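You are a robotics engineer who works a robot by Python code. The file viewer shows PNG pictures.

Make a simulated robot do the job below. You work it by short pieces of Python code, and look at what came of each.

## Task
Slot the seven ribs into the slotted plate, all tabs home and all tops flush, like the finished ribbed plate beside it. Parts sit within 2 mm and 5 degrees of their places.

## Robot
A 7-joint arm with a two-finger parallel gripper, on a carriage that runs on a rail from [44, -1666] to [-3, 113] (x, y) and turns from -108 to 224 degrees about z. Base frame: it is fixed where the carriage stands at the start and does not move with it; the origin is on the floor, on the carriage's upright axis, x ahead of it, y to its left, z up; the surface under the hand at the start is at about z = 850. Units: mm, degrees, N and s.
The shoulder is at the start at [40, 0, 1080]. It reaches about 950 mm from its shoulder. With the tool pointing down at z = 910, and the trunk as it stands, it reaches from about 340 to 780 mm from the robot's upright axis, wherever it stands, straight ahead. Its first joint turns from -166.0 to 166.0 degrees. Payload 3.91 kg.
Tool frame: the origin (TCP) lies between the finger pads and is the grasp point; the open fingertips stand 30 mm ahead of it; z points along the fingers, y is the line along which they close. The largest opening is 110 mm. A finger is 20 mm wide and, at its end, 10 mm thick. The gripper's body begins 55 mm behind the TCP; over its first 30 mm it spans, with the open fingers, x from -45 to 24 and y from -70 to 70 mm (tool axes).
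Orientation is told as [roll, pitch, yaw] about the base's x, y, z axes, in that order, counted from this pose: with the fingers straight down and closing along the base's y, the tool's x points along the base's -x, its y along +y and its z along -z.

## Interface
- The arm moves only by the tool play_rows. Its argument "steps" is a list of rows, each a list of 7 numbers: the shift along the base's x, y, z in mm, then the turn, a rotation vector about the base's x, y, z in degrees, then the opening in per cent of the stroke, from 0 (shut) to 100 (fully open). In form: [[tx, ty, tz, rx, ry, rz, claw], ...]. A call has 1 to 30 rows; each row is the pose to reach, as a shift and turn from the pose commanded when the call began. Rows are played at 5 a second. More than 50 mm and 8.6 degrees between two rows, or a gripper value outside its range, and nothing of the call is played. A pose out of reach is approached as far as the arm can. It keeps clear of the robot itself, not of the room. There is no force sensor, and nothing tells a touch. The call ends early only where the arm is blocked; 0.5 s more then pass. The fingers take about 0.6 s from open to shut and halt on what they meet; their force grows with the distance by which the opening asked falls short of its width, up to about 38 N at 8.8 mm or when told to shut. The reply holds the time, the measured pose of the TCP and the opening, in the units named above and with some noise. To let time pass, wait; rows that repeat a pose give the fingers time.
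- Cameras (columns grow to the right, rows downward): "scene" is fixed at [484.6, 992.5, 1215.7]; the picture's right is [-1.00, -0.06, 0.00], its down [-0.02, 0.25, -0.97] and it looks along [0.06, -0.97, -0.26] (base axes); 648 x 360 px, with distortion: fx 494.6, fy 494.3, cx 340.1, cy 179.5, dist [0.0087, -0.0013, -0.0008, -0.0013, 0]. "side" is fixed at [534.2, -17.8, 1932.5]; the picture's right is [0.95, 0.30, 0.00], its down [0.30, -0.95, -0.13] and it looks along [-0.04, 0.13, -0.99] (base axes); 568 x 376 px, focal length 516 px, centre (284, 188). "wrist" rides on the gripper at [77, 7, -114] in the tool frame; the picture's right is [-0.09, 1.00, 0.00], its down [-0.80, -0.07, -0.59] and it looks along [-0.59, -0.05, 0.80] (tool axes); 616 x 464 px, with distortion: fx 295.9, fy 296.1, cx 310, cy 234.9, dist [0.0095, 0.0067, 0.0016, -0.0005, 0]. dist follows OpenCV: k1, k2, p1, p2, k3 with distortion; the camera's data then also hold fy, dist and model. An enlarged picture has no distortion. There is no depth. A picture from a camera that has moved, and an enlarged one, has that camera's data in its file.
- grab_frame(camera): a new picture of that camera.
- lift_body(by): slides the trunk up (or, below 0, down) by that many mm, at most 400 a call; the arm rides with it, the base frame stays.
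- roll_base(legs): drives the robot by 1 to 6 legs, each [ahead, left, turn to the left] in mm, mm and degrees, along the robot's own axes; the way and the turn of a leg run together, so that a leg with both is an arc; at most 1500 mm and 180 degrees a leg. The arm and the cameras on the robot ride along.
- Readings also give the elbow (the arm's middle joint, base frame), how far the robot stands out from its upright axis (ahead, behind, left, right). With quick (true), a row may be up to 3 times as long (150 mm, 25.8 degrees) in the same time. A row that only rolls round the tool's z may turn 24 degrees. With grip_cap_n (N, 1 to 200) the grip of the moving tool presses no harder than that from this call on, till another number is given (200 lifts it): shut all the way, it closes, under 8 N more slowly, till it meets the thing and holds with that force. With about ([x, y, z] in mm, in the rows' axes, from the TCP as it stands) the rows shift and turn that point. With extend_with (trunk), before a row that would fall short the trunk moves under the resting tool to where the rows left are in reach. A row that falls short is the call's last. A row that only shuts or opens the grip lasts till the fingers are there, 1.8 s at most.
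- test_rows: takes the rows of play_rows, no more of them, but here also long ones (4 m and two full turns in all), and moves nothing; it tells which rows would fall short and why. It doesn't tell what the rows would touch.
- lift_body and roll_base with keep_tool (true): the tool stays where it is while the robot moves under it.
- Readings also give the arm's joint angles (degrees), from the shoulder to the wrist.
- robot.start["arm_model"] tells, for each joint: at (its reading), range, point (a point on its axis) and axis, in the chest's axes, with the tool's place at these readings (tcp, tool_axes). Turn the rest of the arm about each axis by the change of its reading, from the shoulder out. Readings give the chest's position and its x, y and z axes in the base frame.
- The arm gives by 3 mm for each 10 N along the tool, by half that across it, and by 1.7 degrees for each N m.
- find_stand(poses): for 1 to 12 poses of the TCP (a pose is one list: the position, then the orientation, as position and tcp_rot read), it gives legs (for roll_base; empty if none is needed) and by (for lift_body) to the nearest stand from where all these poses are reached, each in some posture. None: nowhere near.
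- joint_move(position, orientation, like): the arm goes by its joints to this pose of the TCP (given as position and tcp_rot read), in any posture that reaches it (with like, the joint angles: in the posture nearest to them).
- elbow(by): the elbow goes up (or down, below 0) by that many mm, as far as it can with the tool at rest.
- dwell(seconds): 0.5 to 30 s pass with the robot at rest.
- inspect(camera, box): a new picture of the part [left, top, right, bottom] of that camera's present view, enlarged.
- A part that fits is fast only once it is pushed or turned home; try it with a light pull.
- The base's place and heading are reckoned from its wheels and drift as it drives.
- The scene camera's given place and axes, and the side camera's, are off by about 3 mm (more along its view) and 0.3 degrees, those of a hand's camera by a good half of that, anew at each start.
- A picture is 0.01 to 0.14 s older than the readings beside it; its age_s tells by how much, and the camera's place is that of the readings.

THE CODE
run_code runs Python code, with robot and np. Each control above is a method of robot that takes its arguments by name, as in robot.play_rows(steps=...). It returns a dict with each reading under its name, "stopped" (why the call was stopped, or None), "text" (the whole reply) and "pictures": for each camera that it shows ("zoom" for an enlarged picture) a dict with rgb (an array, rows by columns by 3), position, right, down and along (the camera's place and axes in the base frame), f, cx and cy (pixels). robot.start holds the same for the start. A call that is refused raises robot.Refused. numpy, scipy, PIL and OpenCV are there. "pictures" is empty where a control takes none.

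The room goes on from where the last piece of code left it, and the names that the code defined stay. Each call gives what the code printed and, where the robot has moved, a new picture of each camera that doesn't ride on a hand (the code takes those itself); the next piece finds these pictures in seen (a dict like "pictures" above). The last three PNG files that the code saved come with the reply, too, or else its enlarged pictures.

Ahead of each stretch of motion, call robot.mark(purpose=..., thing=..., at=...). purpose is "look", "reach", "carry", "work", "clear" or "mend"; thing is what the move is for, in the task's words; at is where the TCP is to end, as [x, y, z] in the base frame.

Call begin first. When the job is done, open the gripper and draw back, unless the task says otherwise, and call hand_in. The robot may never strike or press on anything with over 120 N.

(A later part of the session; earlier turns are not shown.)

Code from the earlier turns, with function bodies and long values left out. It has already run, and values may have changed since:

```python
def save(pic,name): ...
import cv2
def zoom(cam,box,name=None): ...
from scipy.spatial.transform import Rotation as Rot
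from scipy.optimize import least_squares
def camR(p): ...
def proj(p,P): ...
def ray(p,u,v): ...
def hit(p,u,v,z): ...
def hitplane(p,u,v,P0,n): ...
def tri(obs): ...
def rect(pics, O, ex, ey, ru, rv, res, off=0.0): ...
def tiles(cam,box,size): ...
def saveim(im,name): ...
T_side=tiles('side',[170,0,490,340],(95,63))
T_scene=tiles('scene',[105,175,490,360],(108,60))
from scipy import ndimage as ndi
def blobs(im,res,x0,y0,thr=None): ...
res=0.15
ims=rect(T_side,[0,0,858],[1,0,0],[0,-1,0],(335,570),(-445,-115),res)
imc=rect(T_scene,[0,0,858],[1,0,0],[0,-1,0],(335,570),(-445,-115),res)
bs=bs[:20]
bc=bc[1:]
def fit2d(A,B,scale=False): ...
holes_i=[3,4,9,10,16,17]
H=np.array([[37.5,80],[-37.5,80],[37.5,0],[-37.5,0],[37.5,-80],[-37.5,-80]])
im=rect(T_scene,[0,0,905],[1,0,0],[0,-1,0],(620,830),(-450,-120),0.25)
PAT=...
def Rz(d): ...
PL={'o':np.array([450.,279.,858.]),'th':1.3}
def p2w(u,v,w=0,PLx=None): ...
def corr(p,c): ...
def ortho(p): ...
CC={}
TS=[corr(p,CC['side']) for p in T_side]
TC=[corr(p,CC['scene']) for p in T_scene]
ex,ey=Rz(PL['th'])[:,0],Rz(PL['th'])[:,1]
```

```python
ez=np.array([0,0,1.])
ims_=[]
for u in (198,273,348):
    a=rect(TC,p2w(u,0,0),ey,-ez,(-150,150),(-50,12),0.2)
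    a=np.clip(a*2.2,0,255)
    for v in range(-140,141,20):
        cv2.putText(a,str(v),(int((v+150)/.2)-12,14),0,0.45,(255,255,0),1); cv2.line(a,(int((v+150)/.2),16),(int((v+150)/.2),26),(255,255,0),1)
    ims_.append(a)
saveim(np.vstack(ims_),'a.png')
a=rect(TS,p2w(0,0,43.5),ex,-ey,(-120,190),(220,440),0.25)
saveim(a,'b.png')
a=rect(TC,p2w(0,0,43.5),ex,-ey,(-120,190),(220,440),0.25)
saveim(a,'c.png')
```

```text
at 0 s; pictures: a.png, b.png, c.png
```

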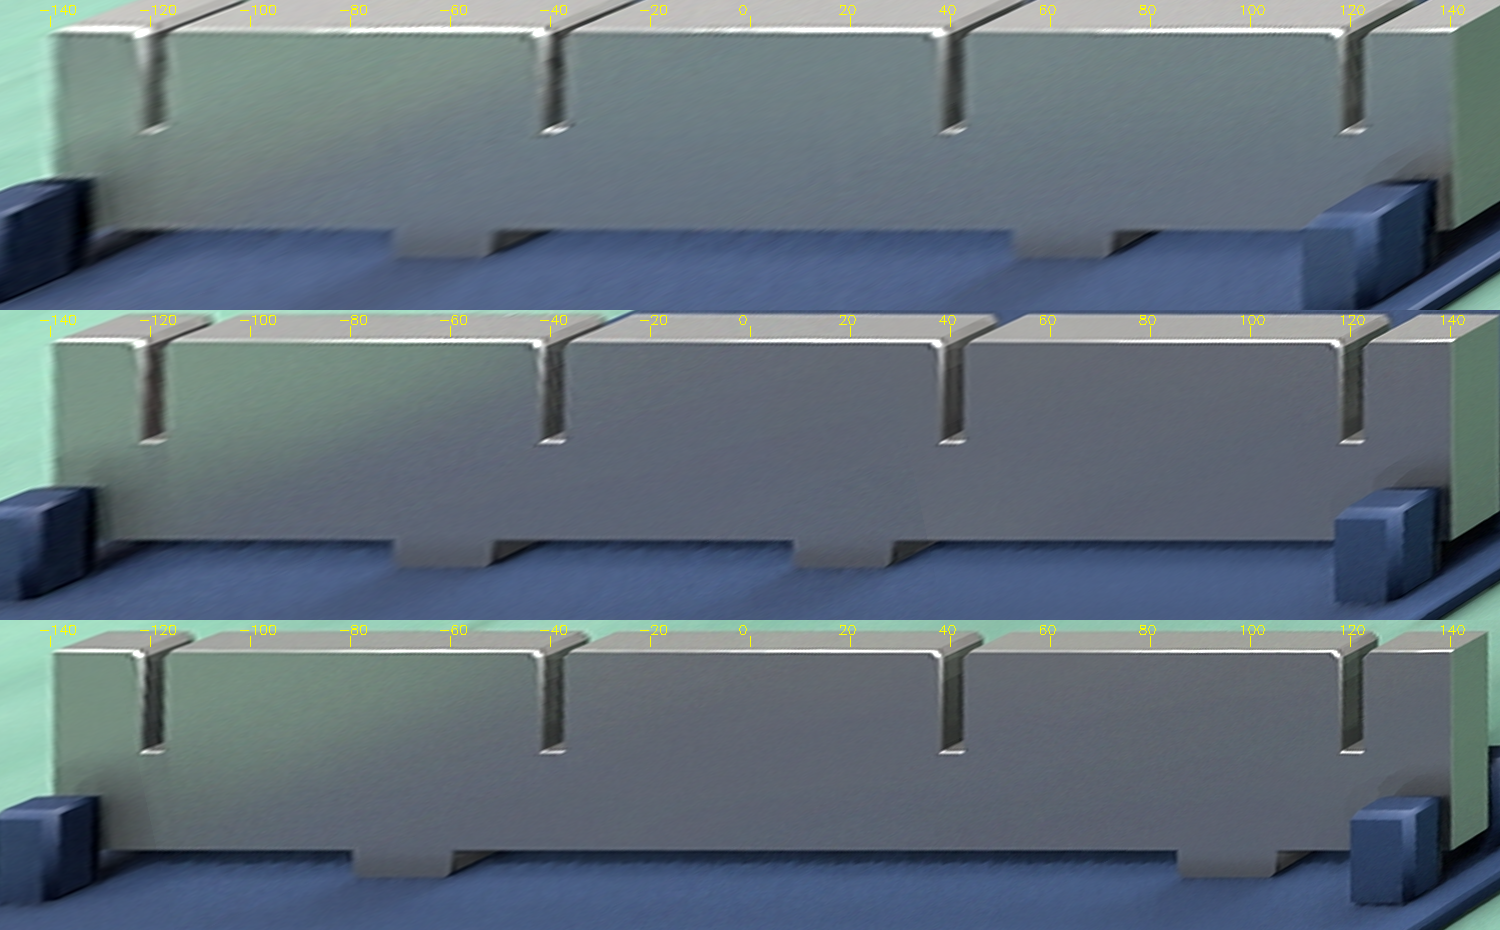

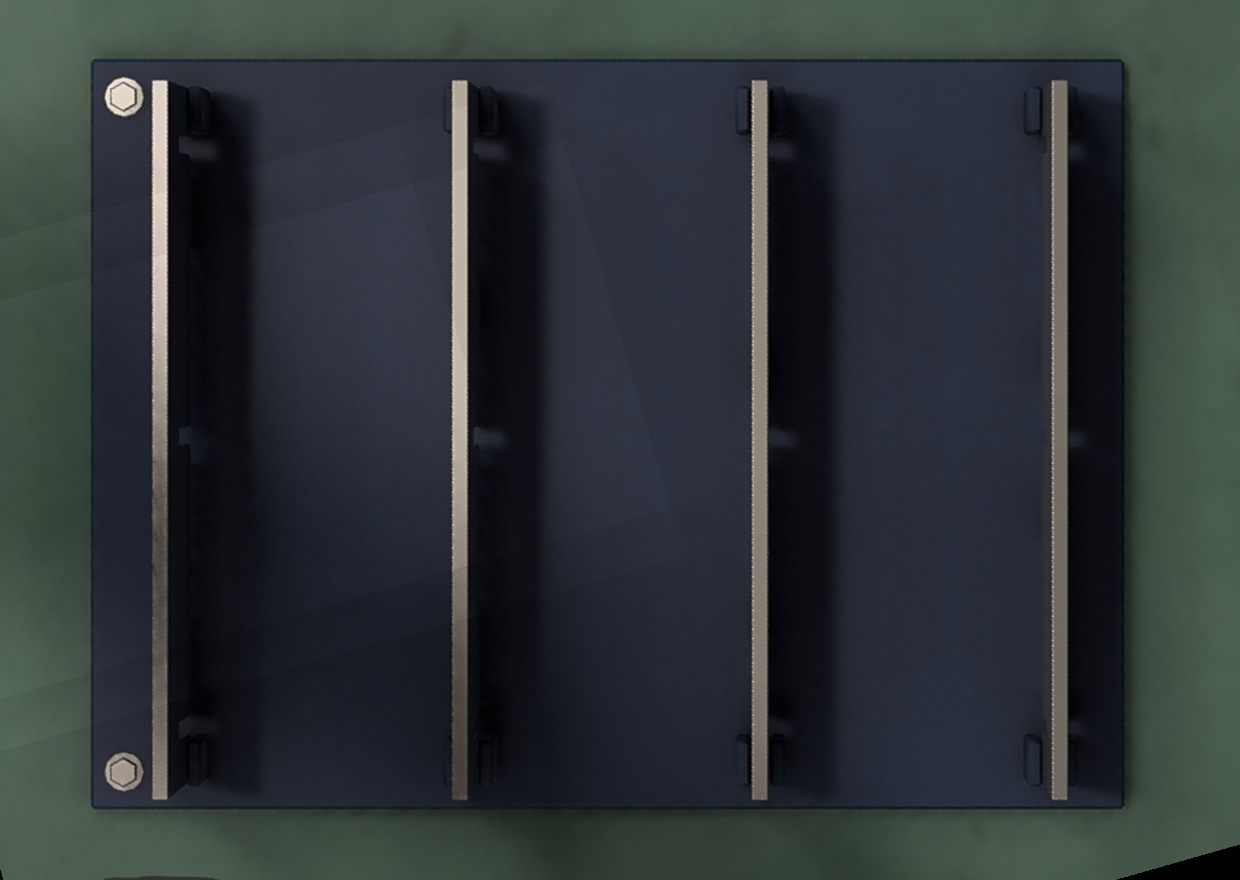

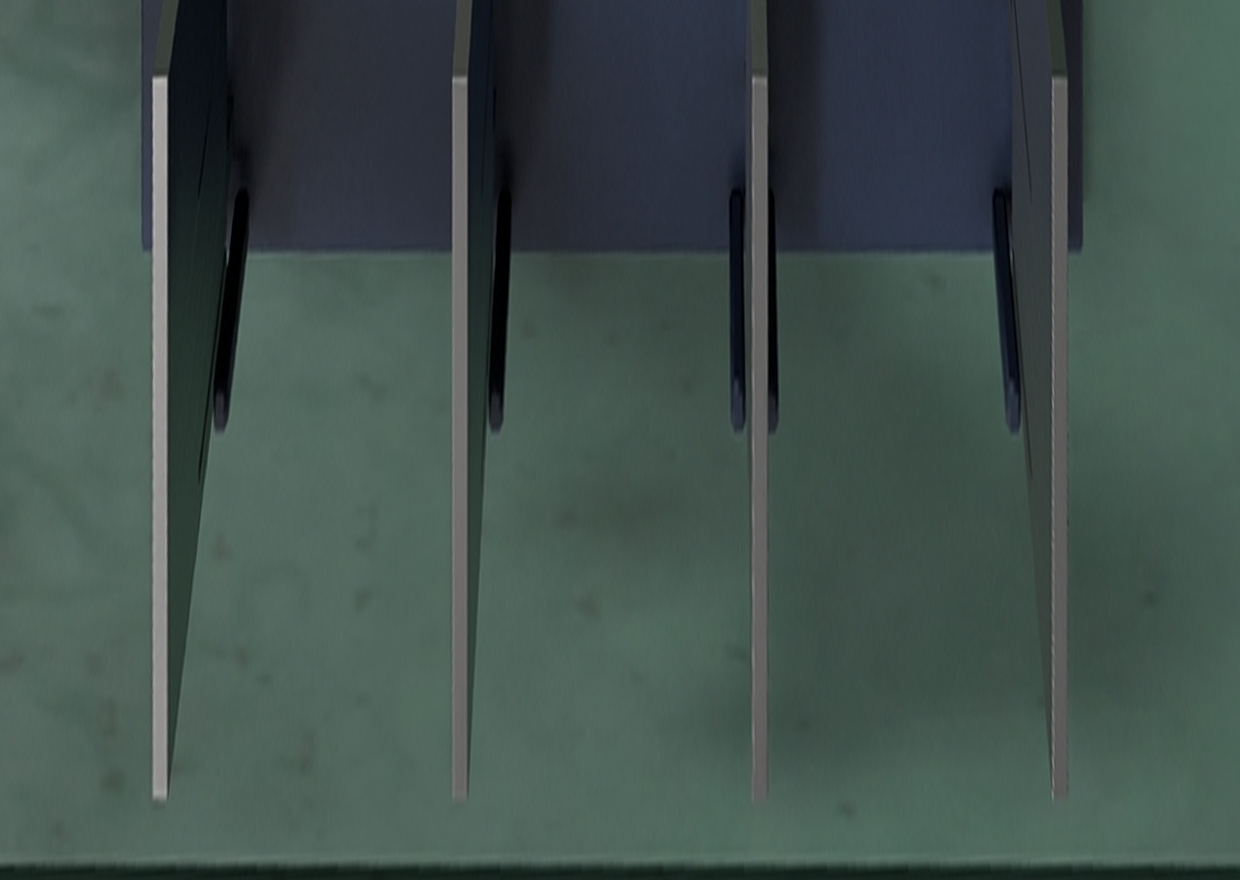

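```python
TW0=tiles('wrist',[335,0,616,320],(103,77))
print(len(TW0),TW0[0]['f'],TW0[0]['position'])
ims_=[]
for u in (-82,-7,68,143):
    a=rect(TW0,p2w(u,-330,0),ey,-ez,(-110,110),(-55,15),0.2)
    a=np.clip(a*2.5,0,255)
    for v in range(-100,101,20):
        cv2.putText(a,str(v),(int((v+110)/.2)-12,14),0,0.45,(255,255,0),1); cv2.line(a,(int((v+110)/.2),16),(int((v+110)/.2),26),(255,255,0),1)
    ims_.append(a)
saveim(np.vstack(ims_),'a.png')
a=rect(TW0,p2w(0,0,43.5),ex,-ey,(-120,190),(220,440),0.25)
saveim(a,'b.png')
```

```text
15 1774.4 [ 343.4 -196.2 1255. ]
at 0 s; pictures: a.png, b.png
```

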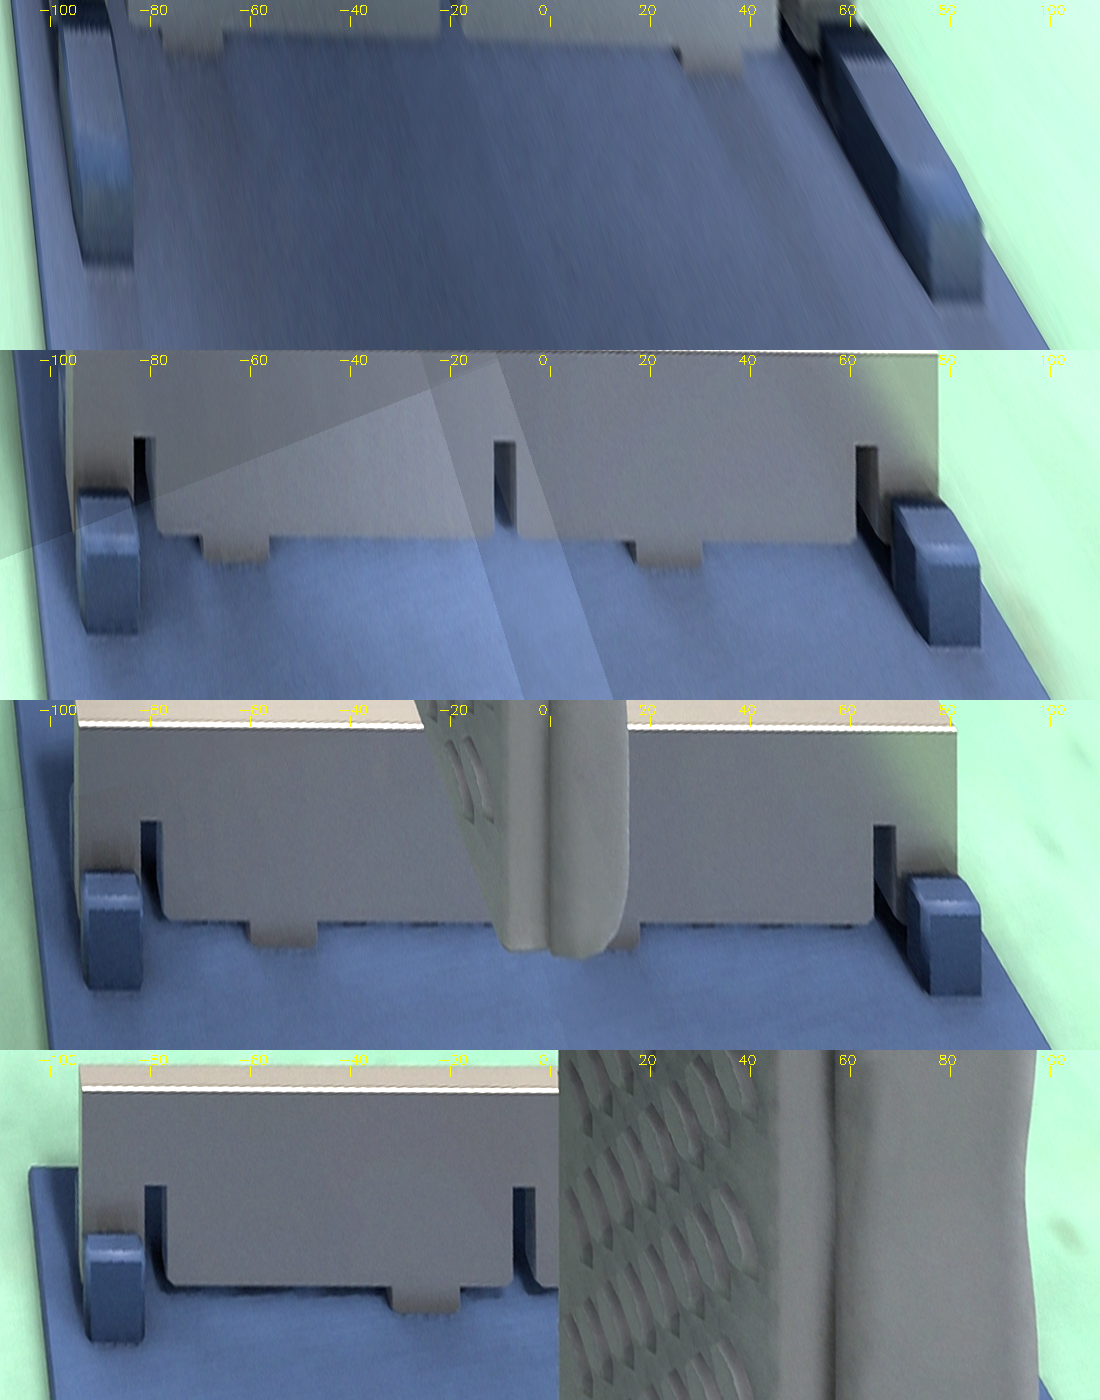

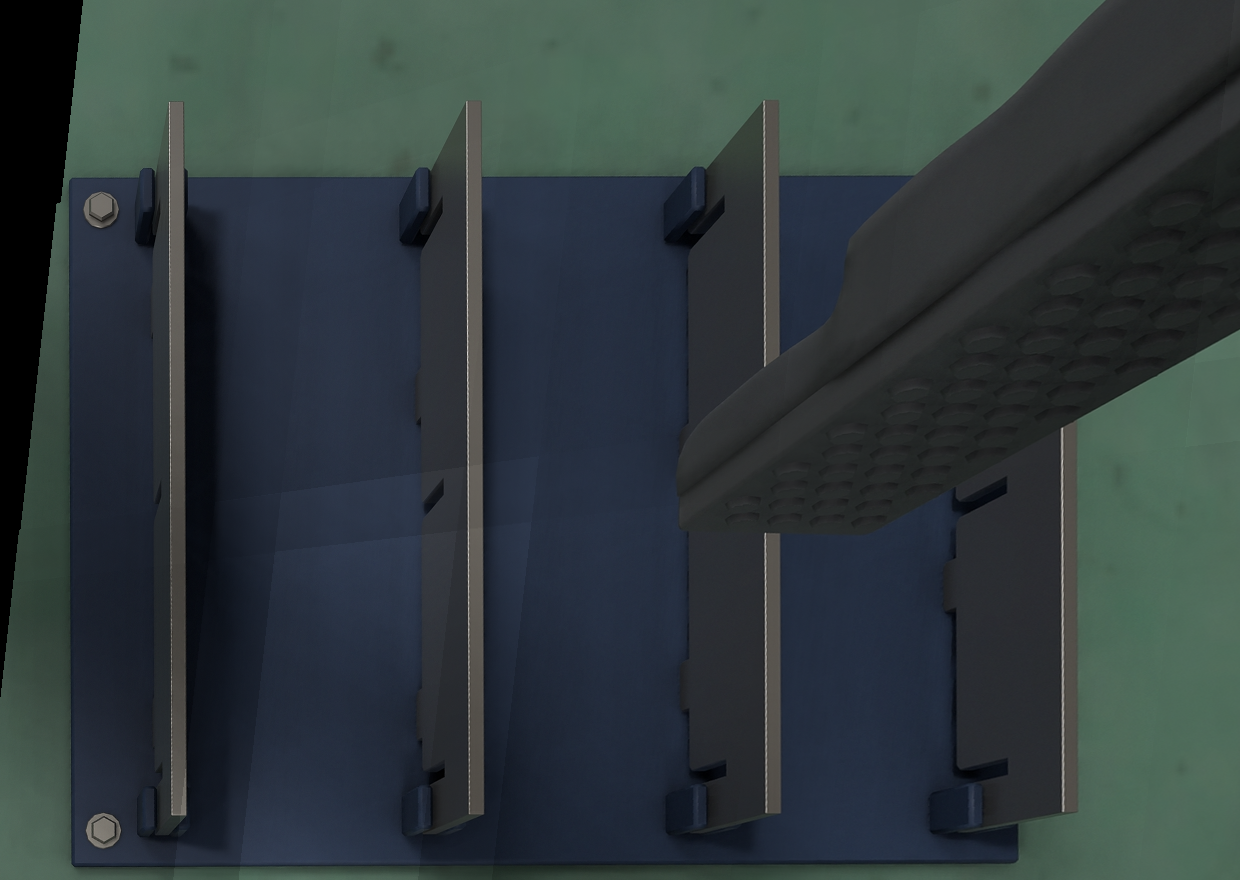

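```python
for u in (200,275,350):
    P=p2w(u,0,55)+[3,-3,0]
    for yaw in (90,-90):
        try:
            r=robot.find_stand(poses=[list(map(float,P))+[0,0,yaw+1.4]])
            print(u,np.round(P),yaw,r['text'])
        except Exception as e: print(u,yaw,'ERR',e)
zoom('scene',[225,300,279,345],'a')
zoom('scene',[330,190,438,250],'b')
```

```text
200 [653. 281. 913.] 90 legs: [[-3.1, 117.3, 0.0]]
by: 0.0
200 [653. 281. 913.] -90 legs: [[-3.1, 117.3, 0.0]]
by: 0.0
275 [728. 282. 913.] 90 legs: None
by: None
275 [728. 282. 913.] -90 legs: None
by: None
350 [803. 284. 913.] 90 legs: None
by: None
350 [803. 284. 913.] -90 legs: None
by: None
a 7.99 times; it has an f, cx and cy of its own (359, 648, 3) 3951.9 1026.4 -963.1
b 5.98 times; it has an f, cx and cy of its own (359, 648, 3) 2957.1 61.3 -63.1
at 0 s; pictures: scene, side, a.png, b.png
```

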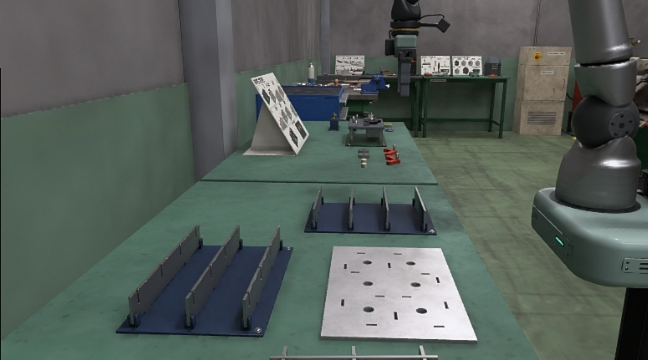

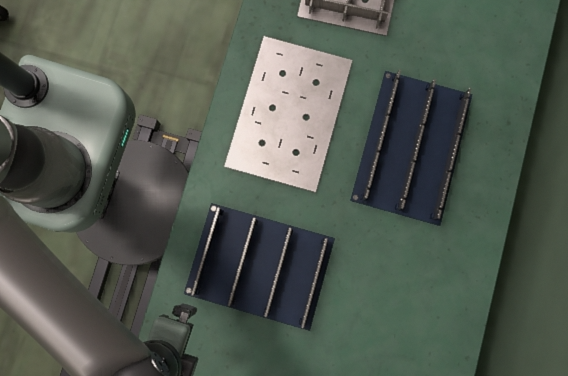

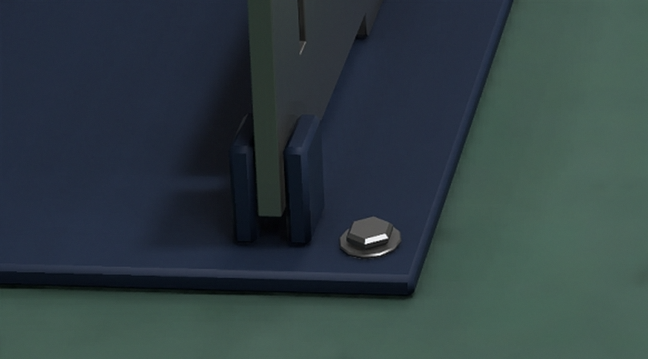

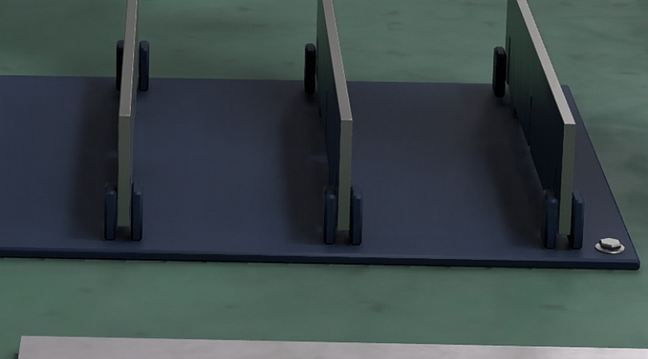

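```python
P0=np.array(robot.start['position'])
def tr(P,rv,claw=40):
    return robot.test_rows(steps=[list(map(float,np.asarray(P)-P0))+list(map(float,rv))+[claw]])['text']
for u in (275,350):
  for v in (0,-70):
    P=p2w(u,v,55)+[3,-3,0]-np.array([-3,113,0])
    for yaw in (90,-90):
        print(u,v,np.round(P),yaw,tr(P,[0,0,yaw+1.4]))
```

```text
275 0 [731. 169. 913.] 90 every row is in reach
275 0 [731. 169. 913.] -90 every row is in reach
275 -70 [733.  99. 913.] 90 every row is in reach
275 -70 [733.  99. 913.] -90 every row is in reach
350 0 [806. 171. 913.] 90 would fall short: row 1 (row 1: the arm is stretched; short by 54.0 mm and 9.0 degrees; no clear posture reaches the last pose from here; it does with the tool turned by [1.0, -30.0, 0.0] degrees about the base axes; with extend_with the robot looks for a place from which the rows are in reach)
350 0 [806. 171. 913.] -90 would fall short: row 1 (row 1: the arm is stretched; short by 54.0 mm and 8.0 degrees; no clear posture reaches the last pose from here; it does with the tool turned by [1.0, -30.0, 0.0] degrees about the base axes; with extend_with the robot looks for a place from which the rows are in reach)
350 -70 [807. 101. 913.] 90 would fall short: row 1 (row 1: the arm is stretched; short by 40.0 mm and 7.0 degrees; no clear posture reaches the last pose from here; it does with the tool turned by [1.0, -30.0, 0.0] degrees about the base axes; with extend_with the robot looks for a place from which the rows are in reach)
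350 -70 [807. 101. 913.] -90 would fall short: row 1 (row 1: the arm is stretched; short by 41.0 mm and 7.0 degrees; no clear posture reaches the last pose from here; it does with the tool turned by [1.0, -30.0, 0.0] degrees about the base axes; with extend_with the robot looks for a place from which the rows are in reach)
at 0 s; pictures: scene, side
```

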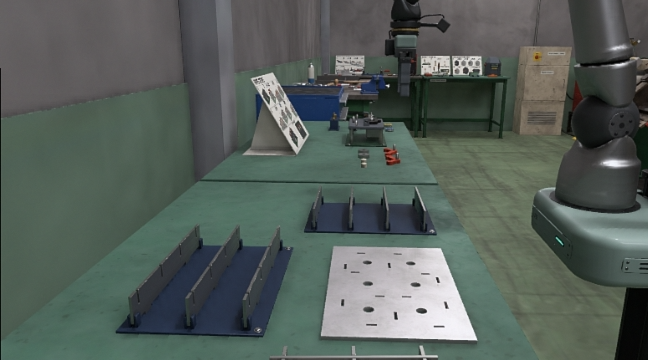

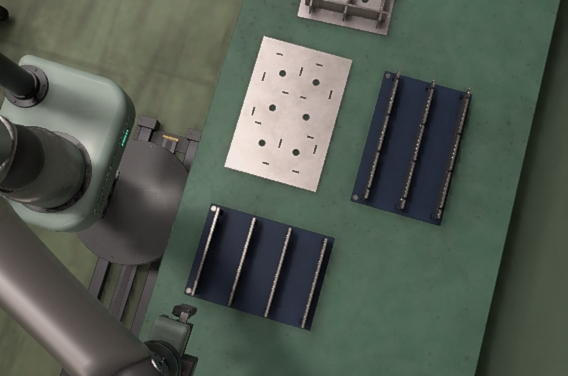

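```python
G1=p2w(200,0,46.5)+[4,-4,-2]
robot.mark(purpose='reach',thing='first long rib',at=[float(x) for x in G1])
r=robot.roll_base(legs=[[-3.0,114.0,0.0]])
print(r['text'])
rs=[robot.grab_frame(camera='wrist') for i in range(4)]
for q in rs: print(q['pictures']['wrist']['position'],q['pictures']['wrist']['right'],q['pictures']['wrist']['along'], [k for k in q.keys()])
save(rs[0]['pictures']['wrist'],'a.png')
```

```text
t: 1.4
position: [416.7, -88.0, 1140.9]
tcp_rot: [-0.1, 0.0, 0.1]
gripper_width: 110.0
joint angles: [-7.6, 8.8, -39.5, 106.2, 6.1, 67.1, -33.9]
elbow: [128.5, 101.7, 1451.2]
trunk travel left (down, up): [-525.0, 65.0]
robot x, y, heading: [-6.0, 115.7, 0.2]
stands out: [474.0, 209.0, 243.0, 1993.0]
chest position: [-2.2, 112.8, 1079.7]
chest axes: [[1.0, 0.0024, -0.0001], [-0.0024, 1.0, -0.0001], [0.0001, 0.0001, 1.0]]
[ 339.8  -82.3 1255. ] [ 8.590e-02  9.963e-01 -4.000e-04] [ 0.5937 -0.0516 -0.803 ] ['stopped', 'text', 'taken', 'pictures']
[ 339.8  -82.3 1255. ] [ 8.590e-02  9.963e-01 -4.000e-04] [ 0.5937 -0.0516 -0.803 ] ['stopped', 'text', 'taken', 'pictures']
[ 339.8  -82.3 1255. ] [ 8.590e-02  9.963e-01 -4.000e-04] [ 0.5937 -0.0516 -0.803 ] ['stopped', 'text', 'taken', 'pictures']
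[ 339.8  -82.3 1255. ] [ 8.590e-02  9.963e-01 -4.000e-04] [ 0.5937 -0.0516 -0.803 ] ['stopped', 'text', 'taken', 'pictures']
at 1 s; pictures: scene, side, a.png
```

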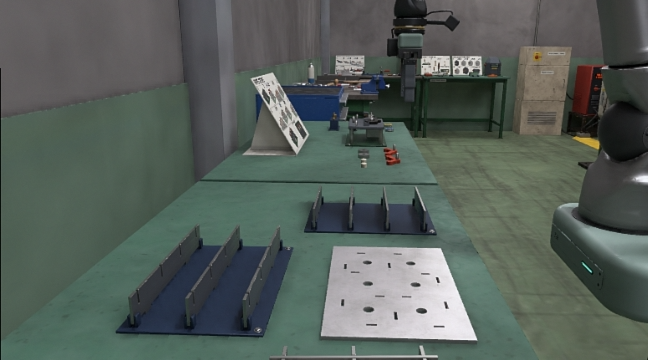

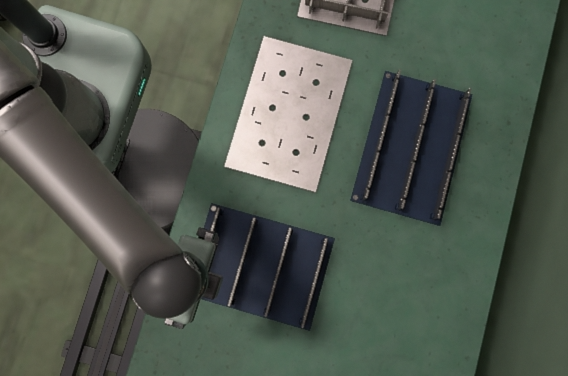

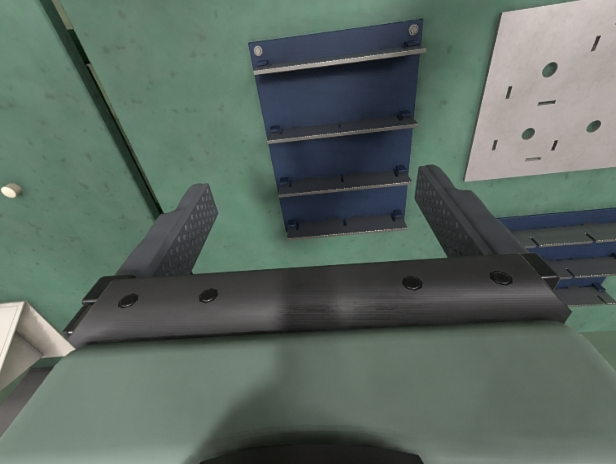

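```python
def prep(p):
    if 'g' not in p:
        p['g']=cv2.GaussianBlur(np.asarray(p['rgb']).astype(np.float32),(0,0),0.8)
    return p
def nproj(cam,P):
    c=(np.asarray(P)-cam['position'])@camR(cam).T
    return c[...,:2]/c[...,2:3]
def seg_samples(segs,step,margin=0.8):
    P=[];D=[];T=[]
    for i,s in enumerate(segs):
        a,b=np.asarray(s[0],float),np.asarray(s[1],float); L=np.linalg.norm(b-a)
        if L<2*margin+0.1: continue
        n=max(2,int((L-2*margin)/step)+1)
        for t in np.linspace(margin,L-margin,n):
            P.append(a+(b-a)*t/L);D.append((b-a)/L);T.append(i)
    return np.array(P),np.array(D),np.array(T)
def measure(view,cam,P,D,search,out=None,minc=4.0,mode='abs'):
    """view: tiles; cam: pose to use. out: 3D direction toward which the picture gets darker (mode 'dark').
    returns idx, q (normalised image coords), n, contrast"""
    x=nproj(cam,P); d=nproj(cam,P+0.05*D)-x; d/=np.linalg.norm(d,axis=1,keepdims=True)+1e-12
    n=np.stack([-d[:,1],d[:,0]],1)
    if out is not None:
        o=nproj(cam,P+0.05*out)-x; n*=np.sign((o*n).sum(1))[:,None]
    best=np.full(len(P),-1);bm=np.full(len(P),search+4.0)
    for i,t in enumerate(view):
        h,w=t['rgb'].shape[:2]
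        uv=x*t['f']+[t['cx'],t['cy']]
        m=np.minimum(np.minimum(uv[:,0],w-uv[:,0]),np.minimum(uv[:,1],h-uv[:,1]))
        k=m>bm; best[k]=i; bm[k]=m[k]
    I=[];Q=[];C=[]
    ss=np.arange(-search-1,search+1.01,0.25)
    for i,t in enumerate(view):
        k=np.nonzero(best==i)[0]
        if not len(k): continue
        prep(t)
        uv=x[k]*t['f']+[t['cx'],t['cy']]-0.5
        prof=0
        for a in (-2,-1,0,1,2):
            g=uv[:,None,:]+ss[None,:,None]*n[k][:,None,:]+a*d[k][:,None,:]
            prof=prof+np.stack([ndi.map_coordinates(t['g'][...,c],[g[...,1],g[...,0]],order=1,mode='nearest') for c in range(3)],-1)/5
        gr=(prof[:,8:]-prof[:,:-8])/2; sc=ss[4:-4]
        e=np.sqrt((gr**2).mean(2)) if mode=='abs' else -gr.mean(2)
        j=e.argmax(1)
        for kk,jj,ee in zip(k,j,e):
            if jj<=1 or jj>=len(sc)-2 or ee[jj]<minc: continue
            lo=jj;hi=jj
            while lo>0 and ee[lo-1]>0.6*ee[jj]: lo-=1
            while hi<len(ee)-1 and ee[hi+1]>0.6*ee[jj]: hi+=1
            wv=ee[lo:hi+1]-0.6*ee[jj]
            s=(sc[lo:hi+1]*wv).sum()/wv.sum()
            I.append(kk);Q.append(x[kk]+n[kk]*s/t['f']);C.append(ee[jj])
    I=np.array(I,int)
    return I,np.array(Q).reshape(-1,2),n[I],np.array(C)
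# plate model (plate coordinates)
def plate_model():
    segs=[];outs=[]
    def box(c,a,b,sgn):
        cs=[(-a,-b),(a,-b),(a,b),(-a,b)]; ns=[(0,1),(1,0),(0,-1),(-1,0)]
        ns=[(0,1),(-1,0),(0,-1),(1,0)]
        for i in range(4):
            segs.append(([c[0]+cs[i][0],c[1]+cs[i][1],0],[c[0]+cs[(i+1)%4][0],c[1]+cs[(i+1)%4][1],0])); outs.append([sgn*ns[i][0],sgn*ns[i][1],0])
    for i,c in enumerate(PAT):
        if i in holes_i: continue
        if abs(c[0]) in (0,75): box(c,2.22,10.22,1)
        else: box(c,7.22,2.22,1)
    P,D,T=seg_samples(segs,1.5); O=np.array(outs,float)[T]
    n0=len(segs); segs.clear(); outs.clear(); box((0,0),100,150,-1)
    P2,D2,T2=seg_samples(segs,5,2); O2=np.array(outs,float)[T2]
    a=np.linspace(0,2*np.pi,24,endpoint=False); c_,s_=np.cos(a),np.sin(a)
    P3=np.vstack([np.c_[h[0]+7.95*c_,h[1]+7.95*s_,0*a] for h in H]); D3=np.tile(np.c_[-s_,c_,0*a],(6,1)); O3=np.tile(np.c_[-c_,-s_,0*a],(6,1))
    return np.vstack([P,P2,P3]),np.vstack([D,D2,D3]),np.vstack([O,O2,O3]),np.r_[np.zeros(len(P)),np.ones(len(P2)),np.full(len(P3),2)]
PM=plate_model()
def camonly(p): return ortho({k:np.array(p[k],float) for k in ('position','right','down','along')})
def fitcam(view,cam0,searches=(30,12,5,3),PLx=None,prior=(5,0.5),verbose=True,mask=None):
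    q=PLx or PL; R=Rz(q['th'])
    k=np.ones(len(PM[0]),bool) if mask is None else mask
    P=PM[0][k]@R.T+q['o'];D=PM[1][k]@R.T;O=PM[2][k]@R.T; c=np.zeros(6); f=view[0]['f']
    for s in searches:
        I,Q,N,C=measure(view,corr(cam0,c),P,D,s,O,minc=8,mode='dark')
        fun=lambda c: np.r_[((nproj(corr(cam0,c),P[I])-Q)*N).sum(1)*f/0.3,c[:3]/prior[0],c[3:]/prior[1]]
        sol=least_squares(fun,c,loss='soft_l1' if s>6 else 'cauchy',f_scale=max(1.5,s/3)); c=sol.x
    r=sol.fun[:-6]*0.3
    if verbose: print('n',len(I),'corr',np.round(c,2),'mad px',np.round(np.median(abs(r)),2),'by kind',[np.round(np.median(r[PM[3][k][I]==j]),2) if (PM[3][k][I]==j).any() else None for j in range(3)])
    return corr(cam0,c),c
CAM={}
CAM['side'],_=fitcam(T_side,corr(camonly(T_side[0]),CC['side']),(5,3,3))
CAM['scene'],_=fitcam(T_scene,corr(camonly(T_scene[0]),CC['scene']),(5,3,3))
TW1=tiles('wrist',[235,0,616,320],(103,77))
cw1,c=fitcam(TW1,corr(camonly(TW1[0]),np.array([-4,4,3,0,0,0.])),(20,12,5,3))
print(cw1['position']-TW1[0]['position'])
def withcam(view,cam): return [dict(t,**cam) for t in view]
ims_=[]
for u in (-82,-7,68,143):
    a=rect(withcam(TW1,cw1),p2w(u,-330,0),ey,-ez,(-110,110),(-55,15),0.2,0.5)
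    a=np.clip(a*2.5,0,255)
    for v in range(-100,101,20):
        cv2.putText(a,str(v),(int((v+110)/.2)-12,14),0,0.45,(255,255,0),1); cv2.line(a,(int((v+110)/.2),16),(int((v+110)/.2),26),(255,255,0),1)
    ims_.append(a)
saveim(np.vstack(ims_),'a.png')
```

```text
n 700 corr [-1.28 -1.57 -1.57  0.1  -0.05 -0.01] mad px 0.35 by kind [np.float64(-0.45), np.float64(-0.03), np.float64(-0.43)]
n 700 corr [ 0.02 -0.21 -0.27 -0.02 -0.    0.  ] mad px 0.15 by kind [np.float64(-0.19), np.float64(-0.04), np.float64(-0.17)]
n 316 corr [ 0.06 -0.04 -0.64  0.02  0.04 -0.16] mad px 0.11 by kind [np.float64(-0.21), np.float64(-0.02), np.float64(-0.08)]
[-3.94041206  3.95943193  2.3577285 ]
at 1 s; pictures: a.png
```

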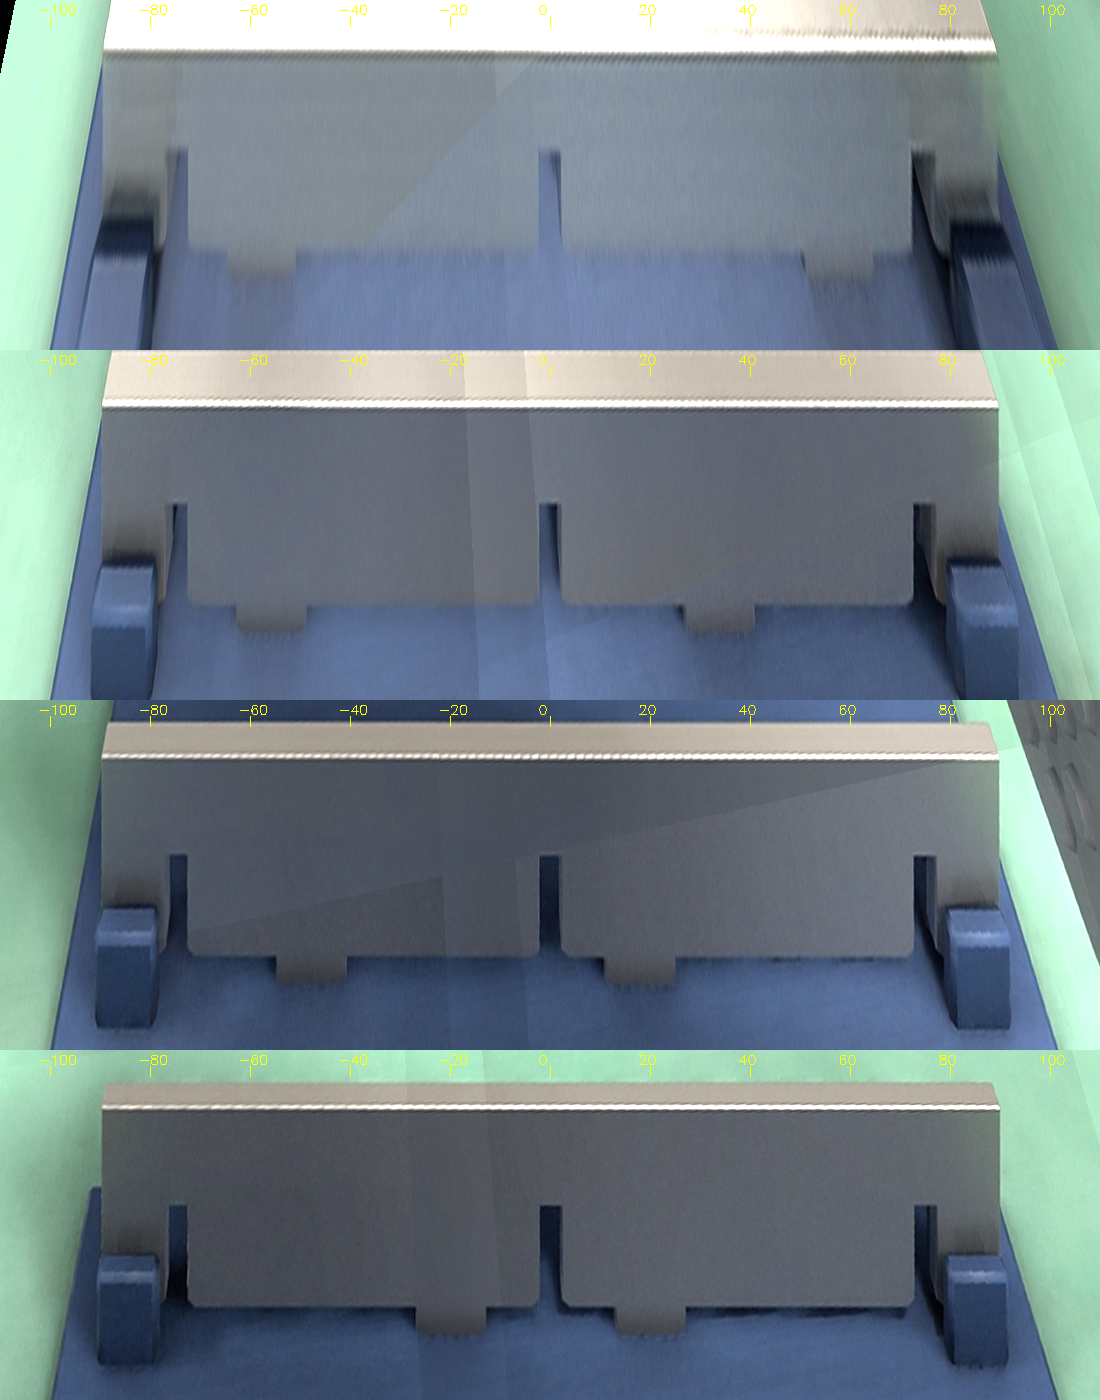

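```python
from scipy.spatial.transform import Slerp
F0=np.diag([-1.,1,-1])
CMD={'p':np.array([416.3,-88.7,1140.7]),'R':Rot.identity(),'g':100.}
LOG=[]
def E(r,p,y): return Rot.from_euler('xyz',[r,p,y],degrees=True)
def mkrows(wps,vmax=45,wmax=8.0,blend=0.0,ease=True,minrows=1):
    """wps: list of (pos,Rot,claw). Smooth path, eased at both ends."""
    pts=[(CMD['p'],CMD['R'],CMD['g'])]+[(np.asarray(w[0],float),w[1],float(w[2])) for w in wps]
    seg=[]
    for a,b in zip(pts[:-1],pts[1:]):
        seg.append(max(np.linalg.norm(b[0]-a[0])/vmax,np.degrees((b[1]*a[1].inv()).magnitude())/wmax,1e-3))
    cum=np.r_[0,np.cumsum(seg)]; tot=cum[-1]
    def at(s):
        s=min(max(s,0),tot); i=min(np.searchsorted(cum,s,side='right')-1,len(seg)-1); f=(s-cum[i])/seg[i]
        a,b=pts[i],pts[i+1]
        return a[0]+(b[0]-a[0])*f, Rot.from_rotvec((b[1]*a[1].inv()).as_rotvec()*f)*a[1], a[2]+(b[2]-a[2])*f
    if ease:
        n=max(minrows,int(np.ceil(tot+1.0)))
        w=np.ones(n)
        if n>=3: w[0]=w[-1]=0.5
        while (w/w.sum()*tot).max()>1.001:
            n+=1; w=np.ones(n); w[0]=w[-1]=0.5
    else:
        n=max(minrows,int(np.ceil(tot))); w=np.ones(n)
    ss=np.cumsum(w)/w.sum()*tot
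    out=[]
    for s in ss:
        p,R,g=at(s)
        if blend>0:
            b=min(blend,s,tot-s)
            p=np.mean([at(s+k*b)[0] for k in np.linspace(-1,1,9)],0)
        out.append((p,R,g))
    return out
def torows(poses):
    return [[float(x) for x in np.r_[p-CMD['p'],np.degrees((R*CMD['R'].inv()).as_rotvec()),np.clip(g,0,100)]] for p,R,g in poses]
def play(poses,quiet=False,**kw):
    global LAST
    while poses:
        part,poses=poses[:30],poses[30:]
        r=robot.play_rows(steps=torows(part),**kw)
        CMD['p'],CMD['R'],CMD['g']=part[-1][0].copy(),part[-1][1],part[-1][2]
        LAST=r; LOG.append((dict(CMD),{k:v for k,v in r.items() if k!='pictures'}))
        if r['stopped']:
            print('STOPPED',r['text']); return r
    if not quiet: print('t',r['t'],'cmd',np.round(CMD['p'],2),np.round(CMD['R'].as_euler('xyz',degrees=True),2),'| read',r['position'],r['tcp_rot'],'w',r['gripper_width'],'J',r['joint angles'],'chest z',r['chest position'][2])
    return r
def check(poses): return robot.test_rows(steps=torows(poses[:30]))['text']
OFF=np.array([4,-4,-2.4])
pre=p2w(200,0,43.5+48)+OFF
R90=E(0,0,91.4)
poses=mkrows([(pre+[-15,-25,35],E(0,0,84),36),(pre,R90,30)],blend=0.8)
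print(len(poses),check(poses))
r=play(poses); print(r['text'])
print(r['pictures'].keys())
w=robot.grab_frame(camera='wrist')['pictures']['wrist']; save(w,'a.png')
```

```text
13 every row is in reach
t 5.1 cmd [653.95 279.54 947.1 ] [ 0.   0.  91.4] | read [654.4, 279.6, 945.4] [0.1, 0.2, 91.3] w 33.2 J [-19.0, 49.1, -7.1, 71.8, 6.1, 59.6, -79.9] chest z 1079.9
t: 5.1
position: [654.4, 279.6, 945.4]
tcp_rot: [0.1, 0.2, 91.3]
gripper_width: 33.2
joint angles: [-19.0, 49.1, -7.1, 71.8, 6.1, 59.6, -79.9]
elbow: [333.3, 213.9, 1300.3]
joints allow a turn about the tool's z of: [280.0, -120.0]
trunk travel left (down, up): [-525.0, 65.0]
robot x, y, heading: [-0.8, 113.0, -0.1]
stands out: [715.0, 209.0, 243.0, 1993.0]
chest position: [-2.3, 113.2, 1079.9]
chest axes: [[1.0, 0.0024, 0.0], [-0.0024, 1.0, 0.0001], [0.0, -0.0001, 1.0]]
dict_keys([])
at 5 s; pictures: scene, side, a.png
```

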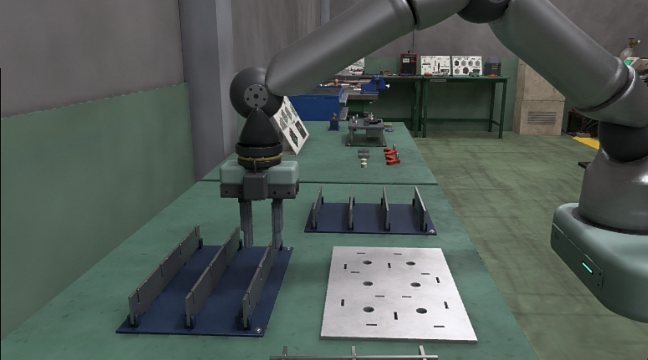

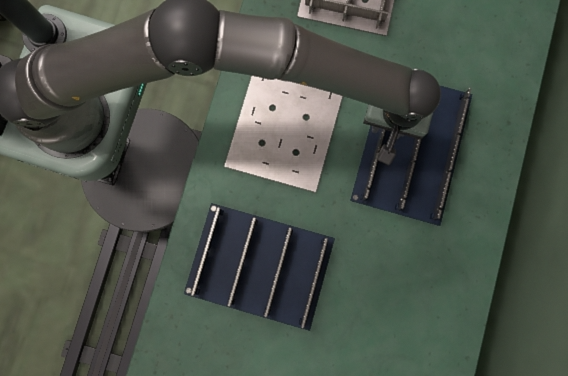

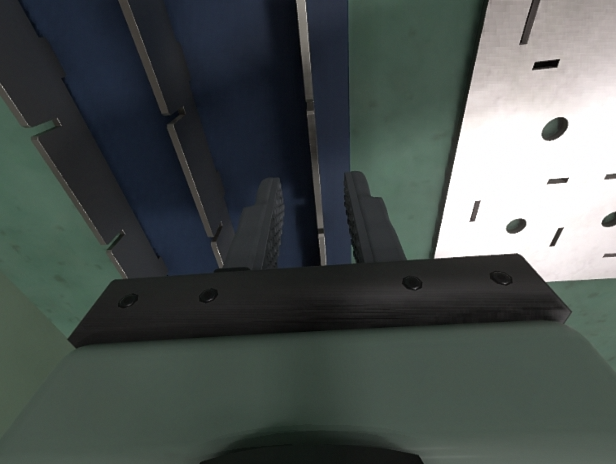

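```python
TW2=tiles('wrist',[0,0,616,290],(103,77))
cw2,c=fitcam(TW2,corr(camonly(TW2[0]),np.array([-4,4,2.4,0,0,0.])),(30,15,5,3))
print(cw2['position']-TW2[0]['position'], TW2[0]['position'])
a=rect(withcam(TW2,cw2),p2w(0,0,43.6),ex,-ey,(160,370),(-130,80),0.2,0.5)
a=np.clip(a*1.8,0,255)
for u in (198,202,273,277,348,352):
    cv2.line(a,(int((u-160)/.2),0),(int((u-160)/.2),30),(255,255,0),1);cv2.line(a,(int((u-160)/.2),1000),(int((u-160)/.2),1050),(255,255,0),1)
saveim(a,'a.png')
TC2=tiles('scene',[205,160,313,275],(108,60))
a=rect(withcam(TC2,CAM['scene']),p2w(0,10,0),ex,-ez,(155,245),(-160,-30),0.12,0.5)
a=np.clip(a*1.5,0,255)
for u in range(160,245,10):
    cv2.line(a,(int((u-155)/.12),0),(int((u-155)/.12),15),(255,255,0),1); cv2.putText(a,str(u),(int((u-155)/.12)-12,28),0,0.45,(255,255,0),1)
for w_ in range(40,160,10):
    cv2.line(a,(0,int((160-w_)/.12)),(15,int((160-w_)/.12)),(255,255,0),1); cv2.putText(a,str(w_),(18,int((160-w_)/.12)+4),0,0.45,(255,255,0),1)
saveim(a,'b.png')
zoom('wrist',[240,150,390,270],'c');
```

```text
n 268 corr [ 1.98 -0.67  0.77  0.07 -0.06 -0.09] mad px 0.2 by kind [np.float64(-0.31), np.float64(-0.03), np.float64(-0.03)]
[-2.01933692  3.32682179  3.16727594] [ 650.3  202.7 1059.6]
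c 3.85 times; it has an f, cx and cy of its own (462, 616, 3) 1139.9 288.5 326.8
at 5 s; pictures: a.png, b.png, c.png
```

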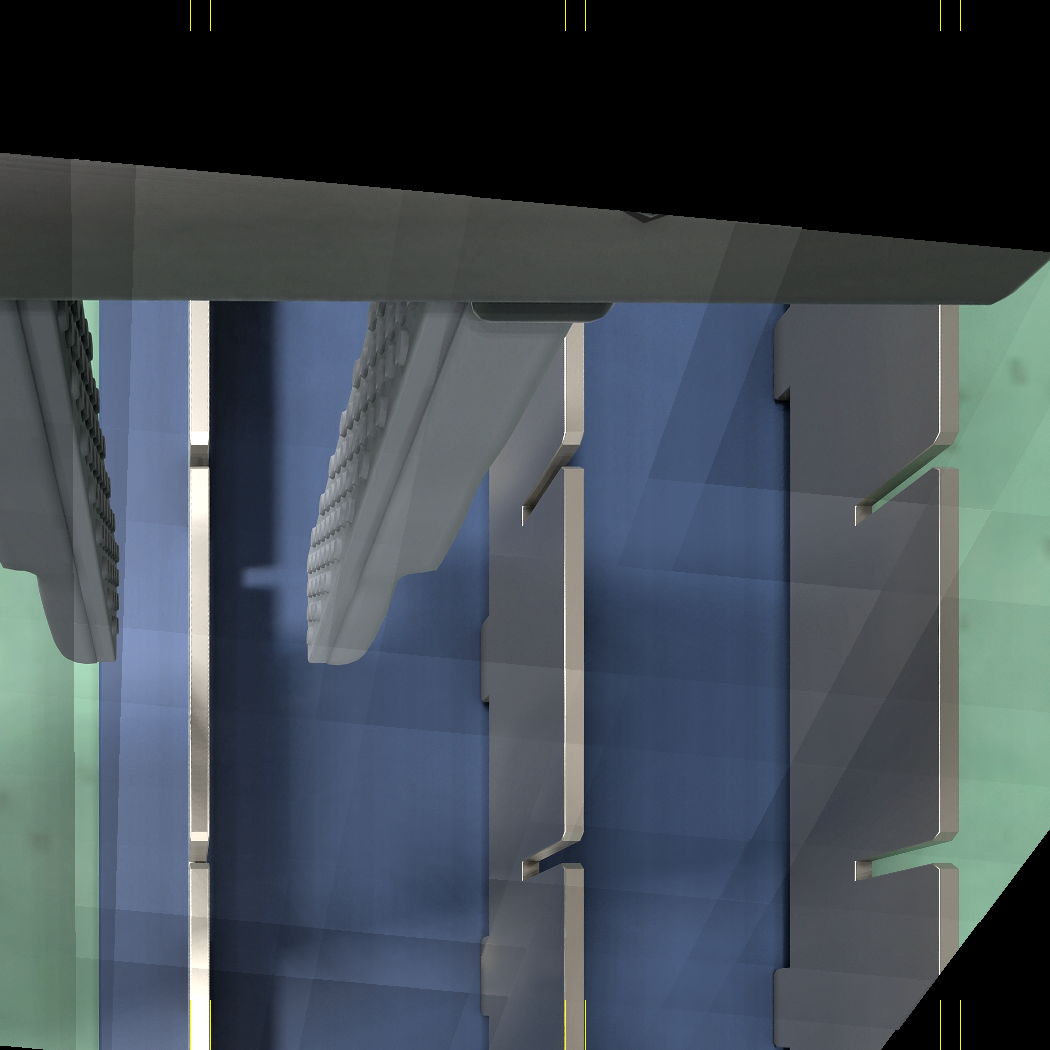

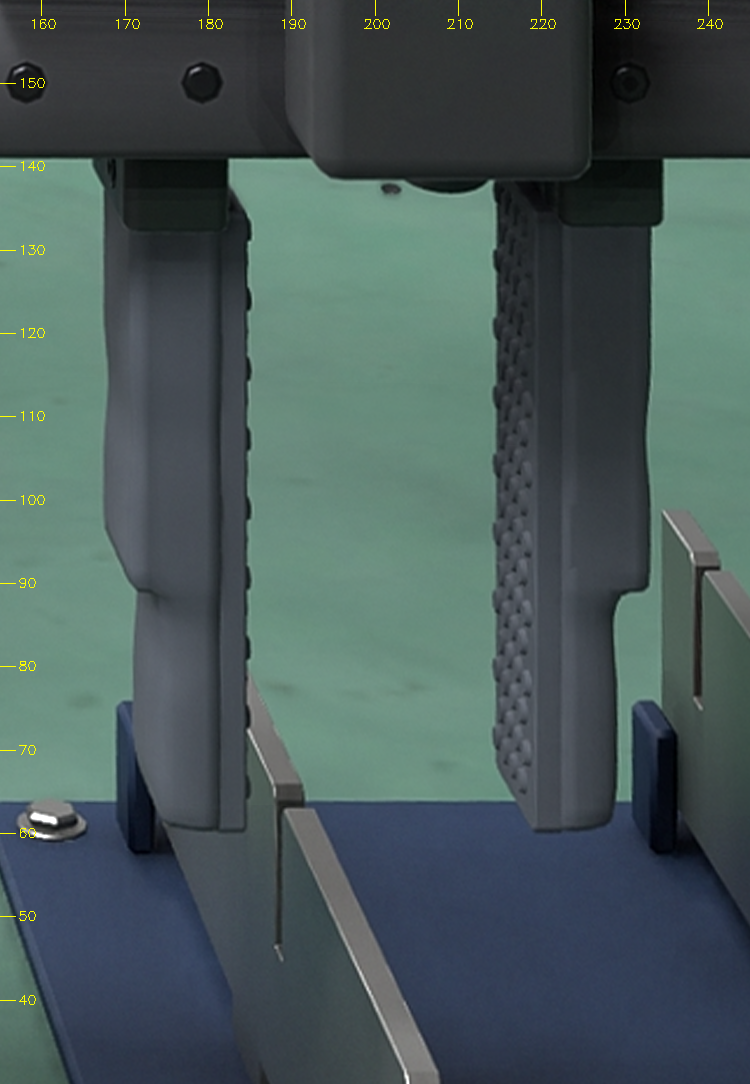

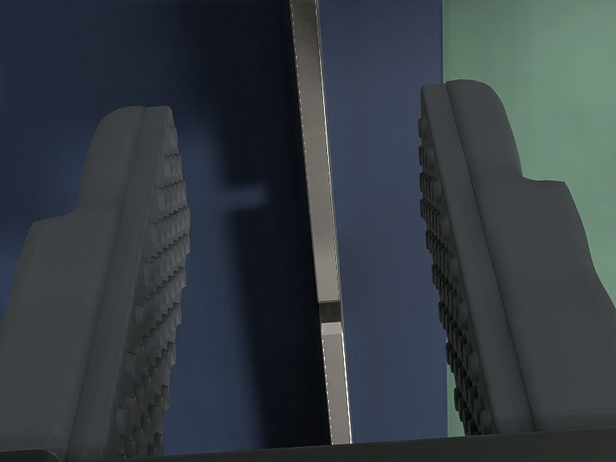

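```python
OFF=np.array([2.1,-3.7,-1.3])
g=p2w(200,0,46.5)+OFF
robot.mark(purpose='reach',thing='first long rib',at=[float(x) for x in g])
poses=mkrows([(p2w(200,0,70)+OFF,R90,22),(g,R90,14)],vmax=18)
poses+= [(g,R90,0)]*2
r=play(poses)
TW3=tiles('wrist',[206,0,616,290],(103,77))
cw3,c=fitcam(TW3,corr(camonly(TW3[0]),np.array([-2,3.3,3.1,0,0,0.])),(30,15,5,3))
print(cw3['position']-TW3[0]['position'], TW3[0]['position'])
w=robot.grab_frame(camera='wrist')['pictures']['wrist']; save(w,'a.png')
zoom('scene',[205,215,313,335],'b');
```

```text
t 7.0 cmd [652.05 279.84 903.2 ] [ 0.   0.  91.4] | read [653.7, 279.3, 901.1] [0.3, 0.1, 91.8] w 3.7 J [-19.6, 52.3, -8.1, 73.2, 7.7, 55.3, -81.2] chest z 1078.9
n 194 corr [ 0.26 -0.14  1.26  0.12 -0.09 -0.13] mad px 0.24 by kind [np.float64(-0.3), np.float64(-0.07), np.float64(0.07)]
[-1.74292552  3.16029418  4.35956217] [ 649.2  203.  1015.1]
b 2.99 times; it has an f, cx and cy of its own (359, 648, 3) 1480.6 566.3 -106.4
at 7 s; pictures: scene, side, a.png, b.png
```

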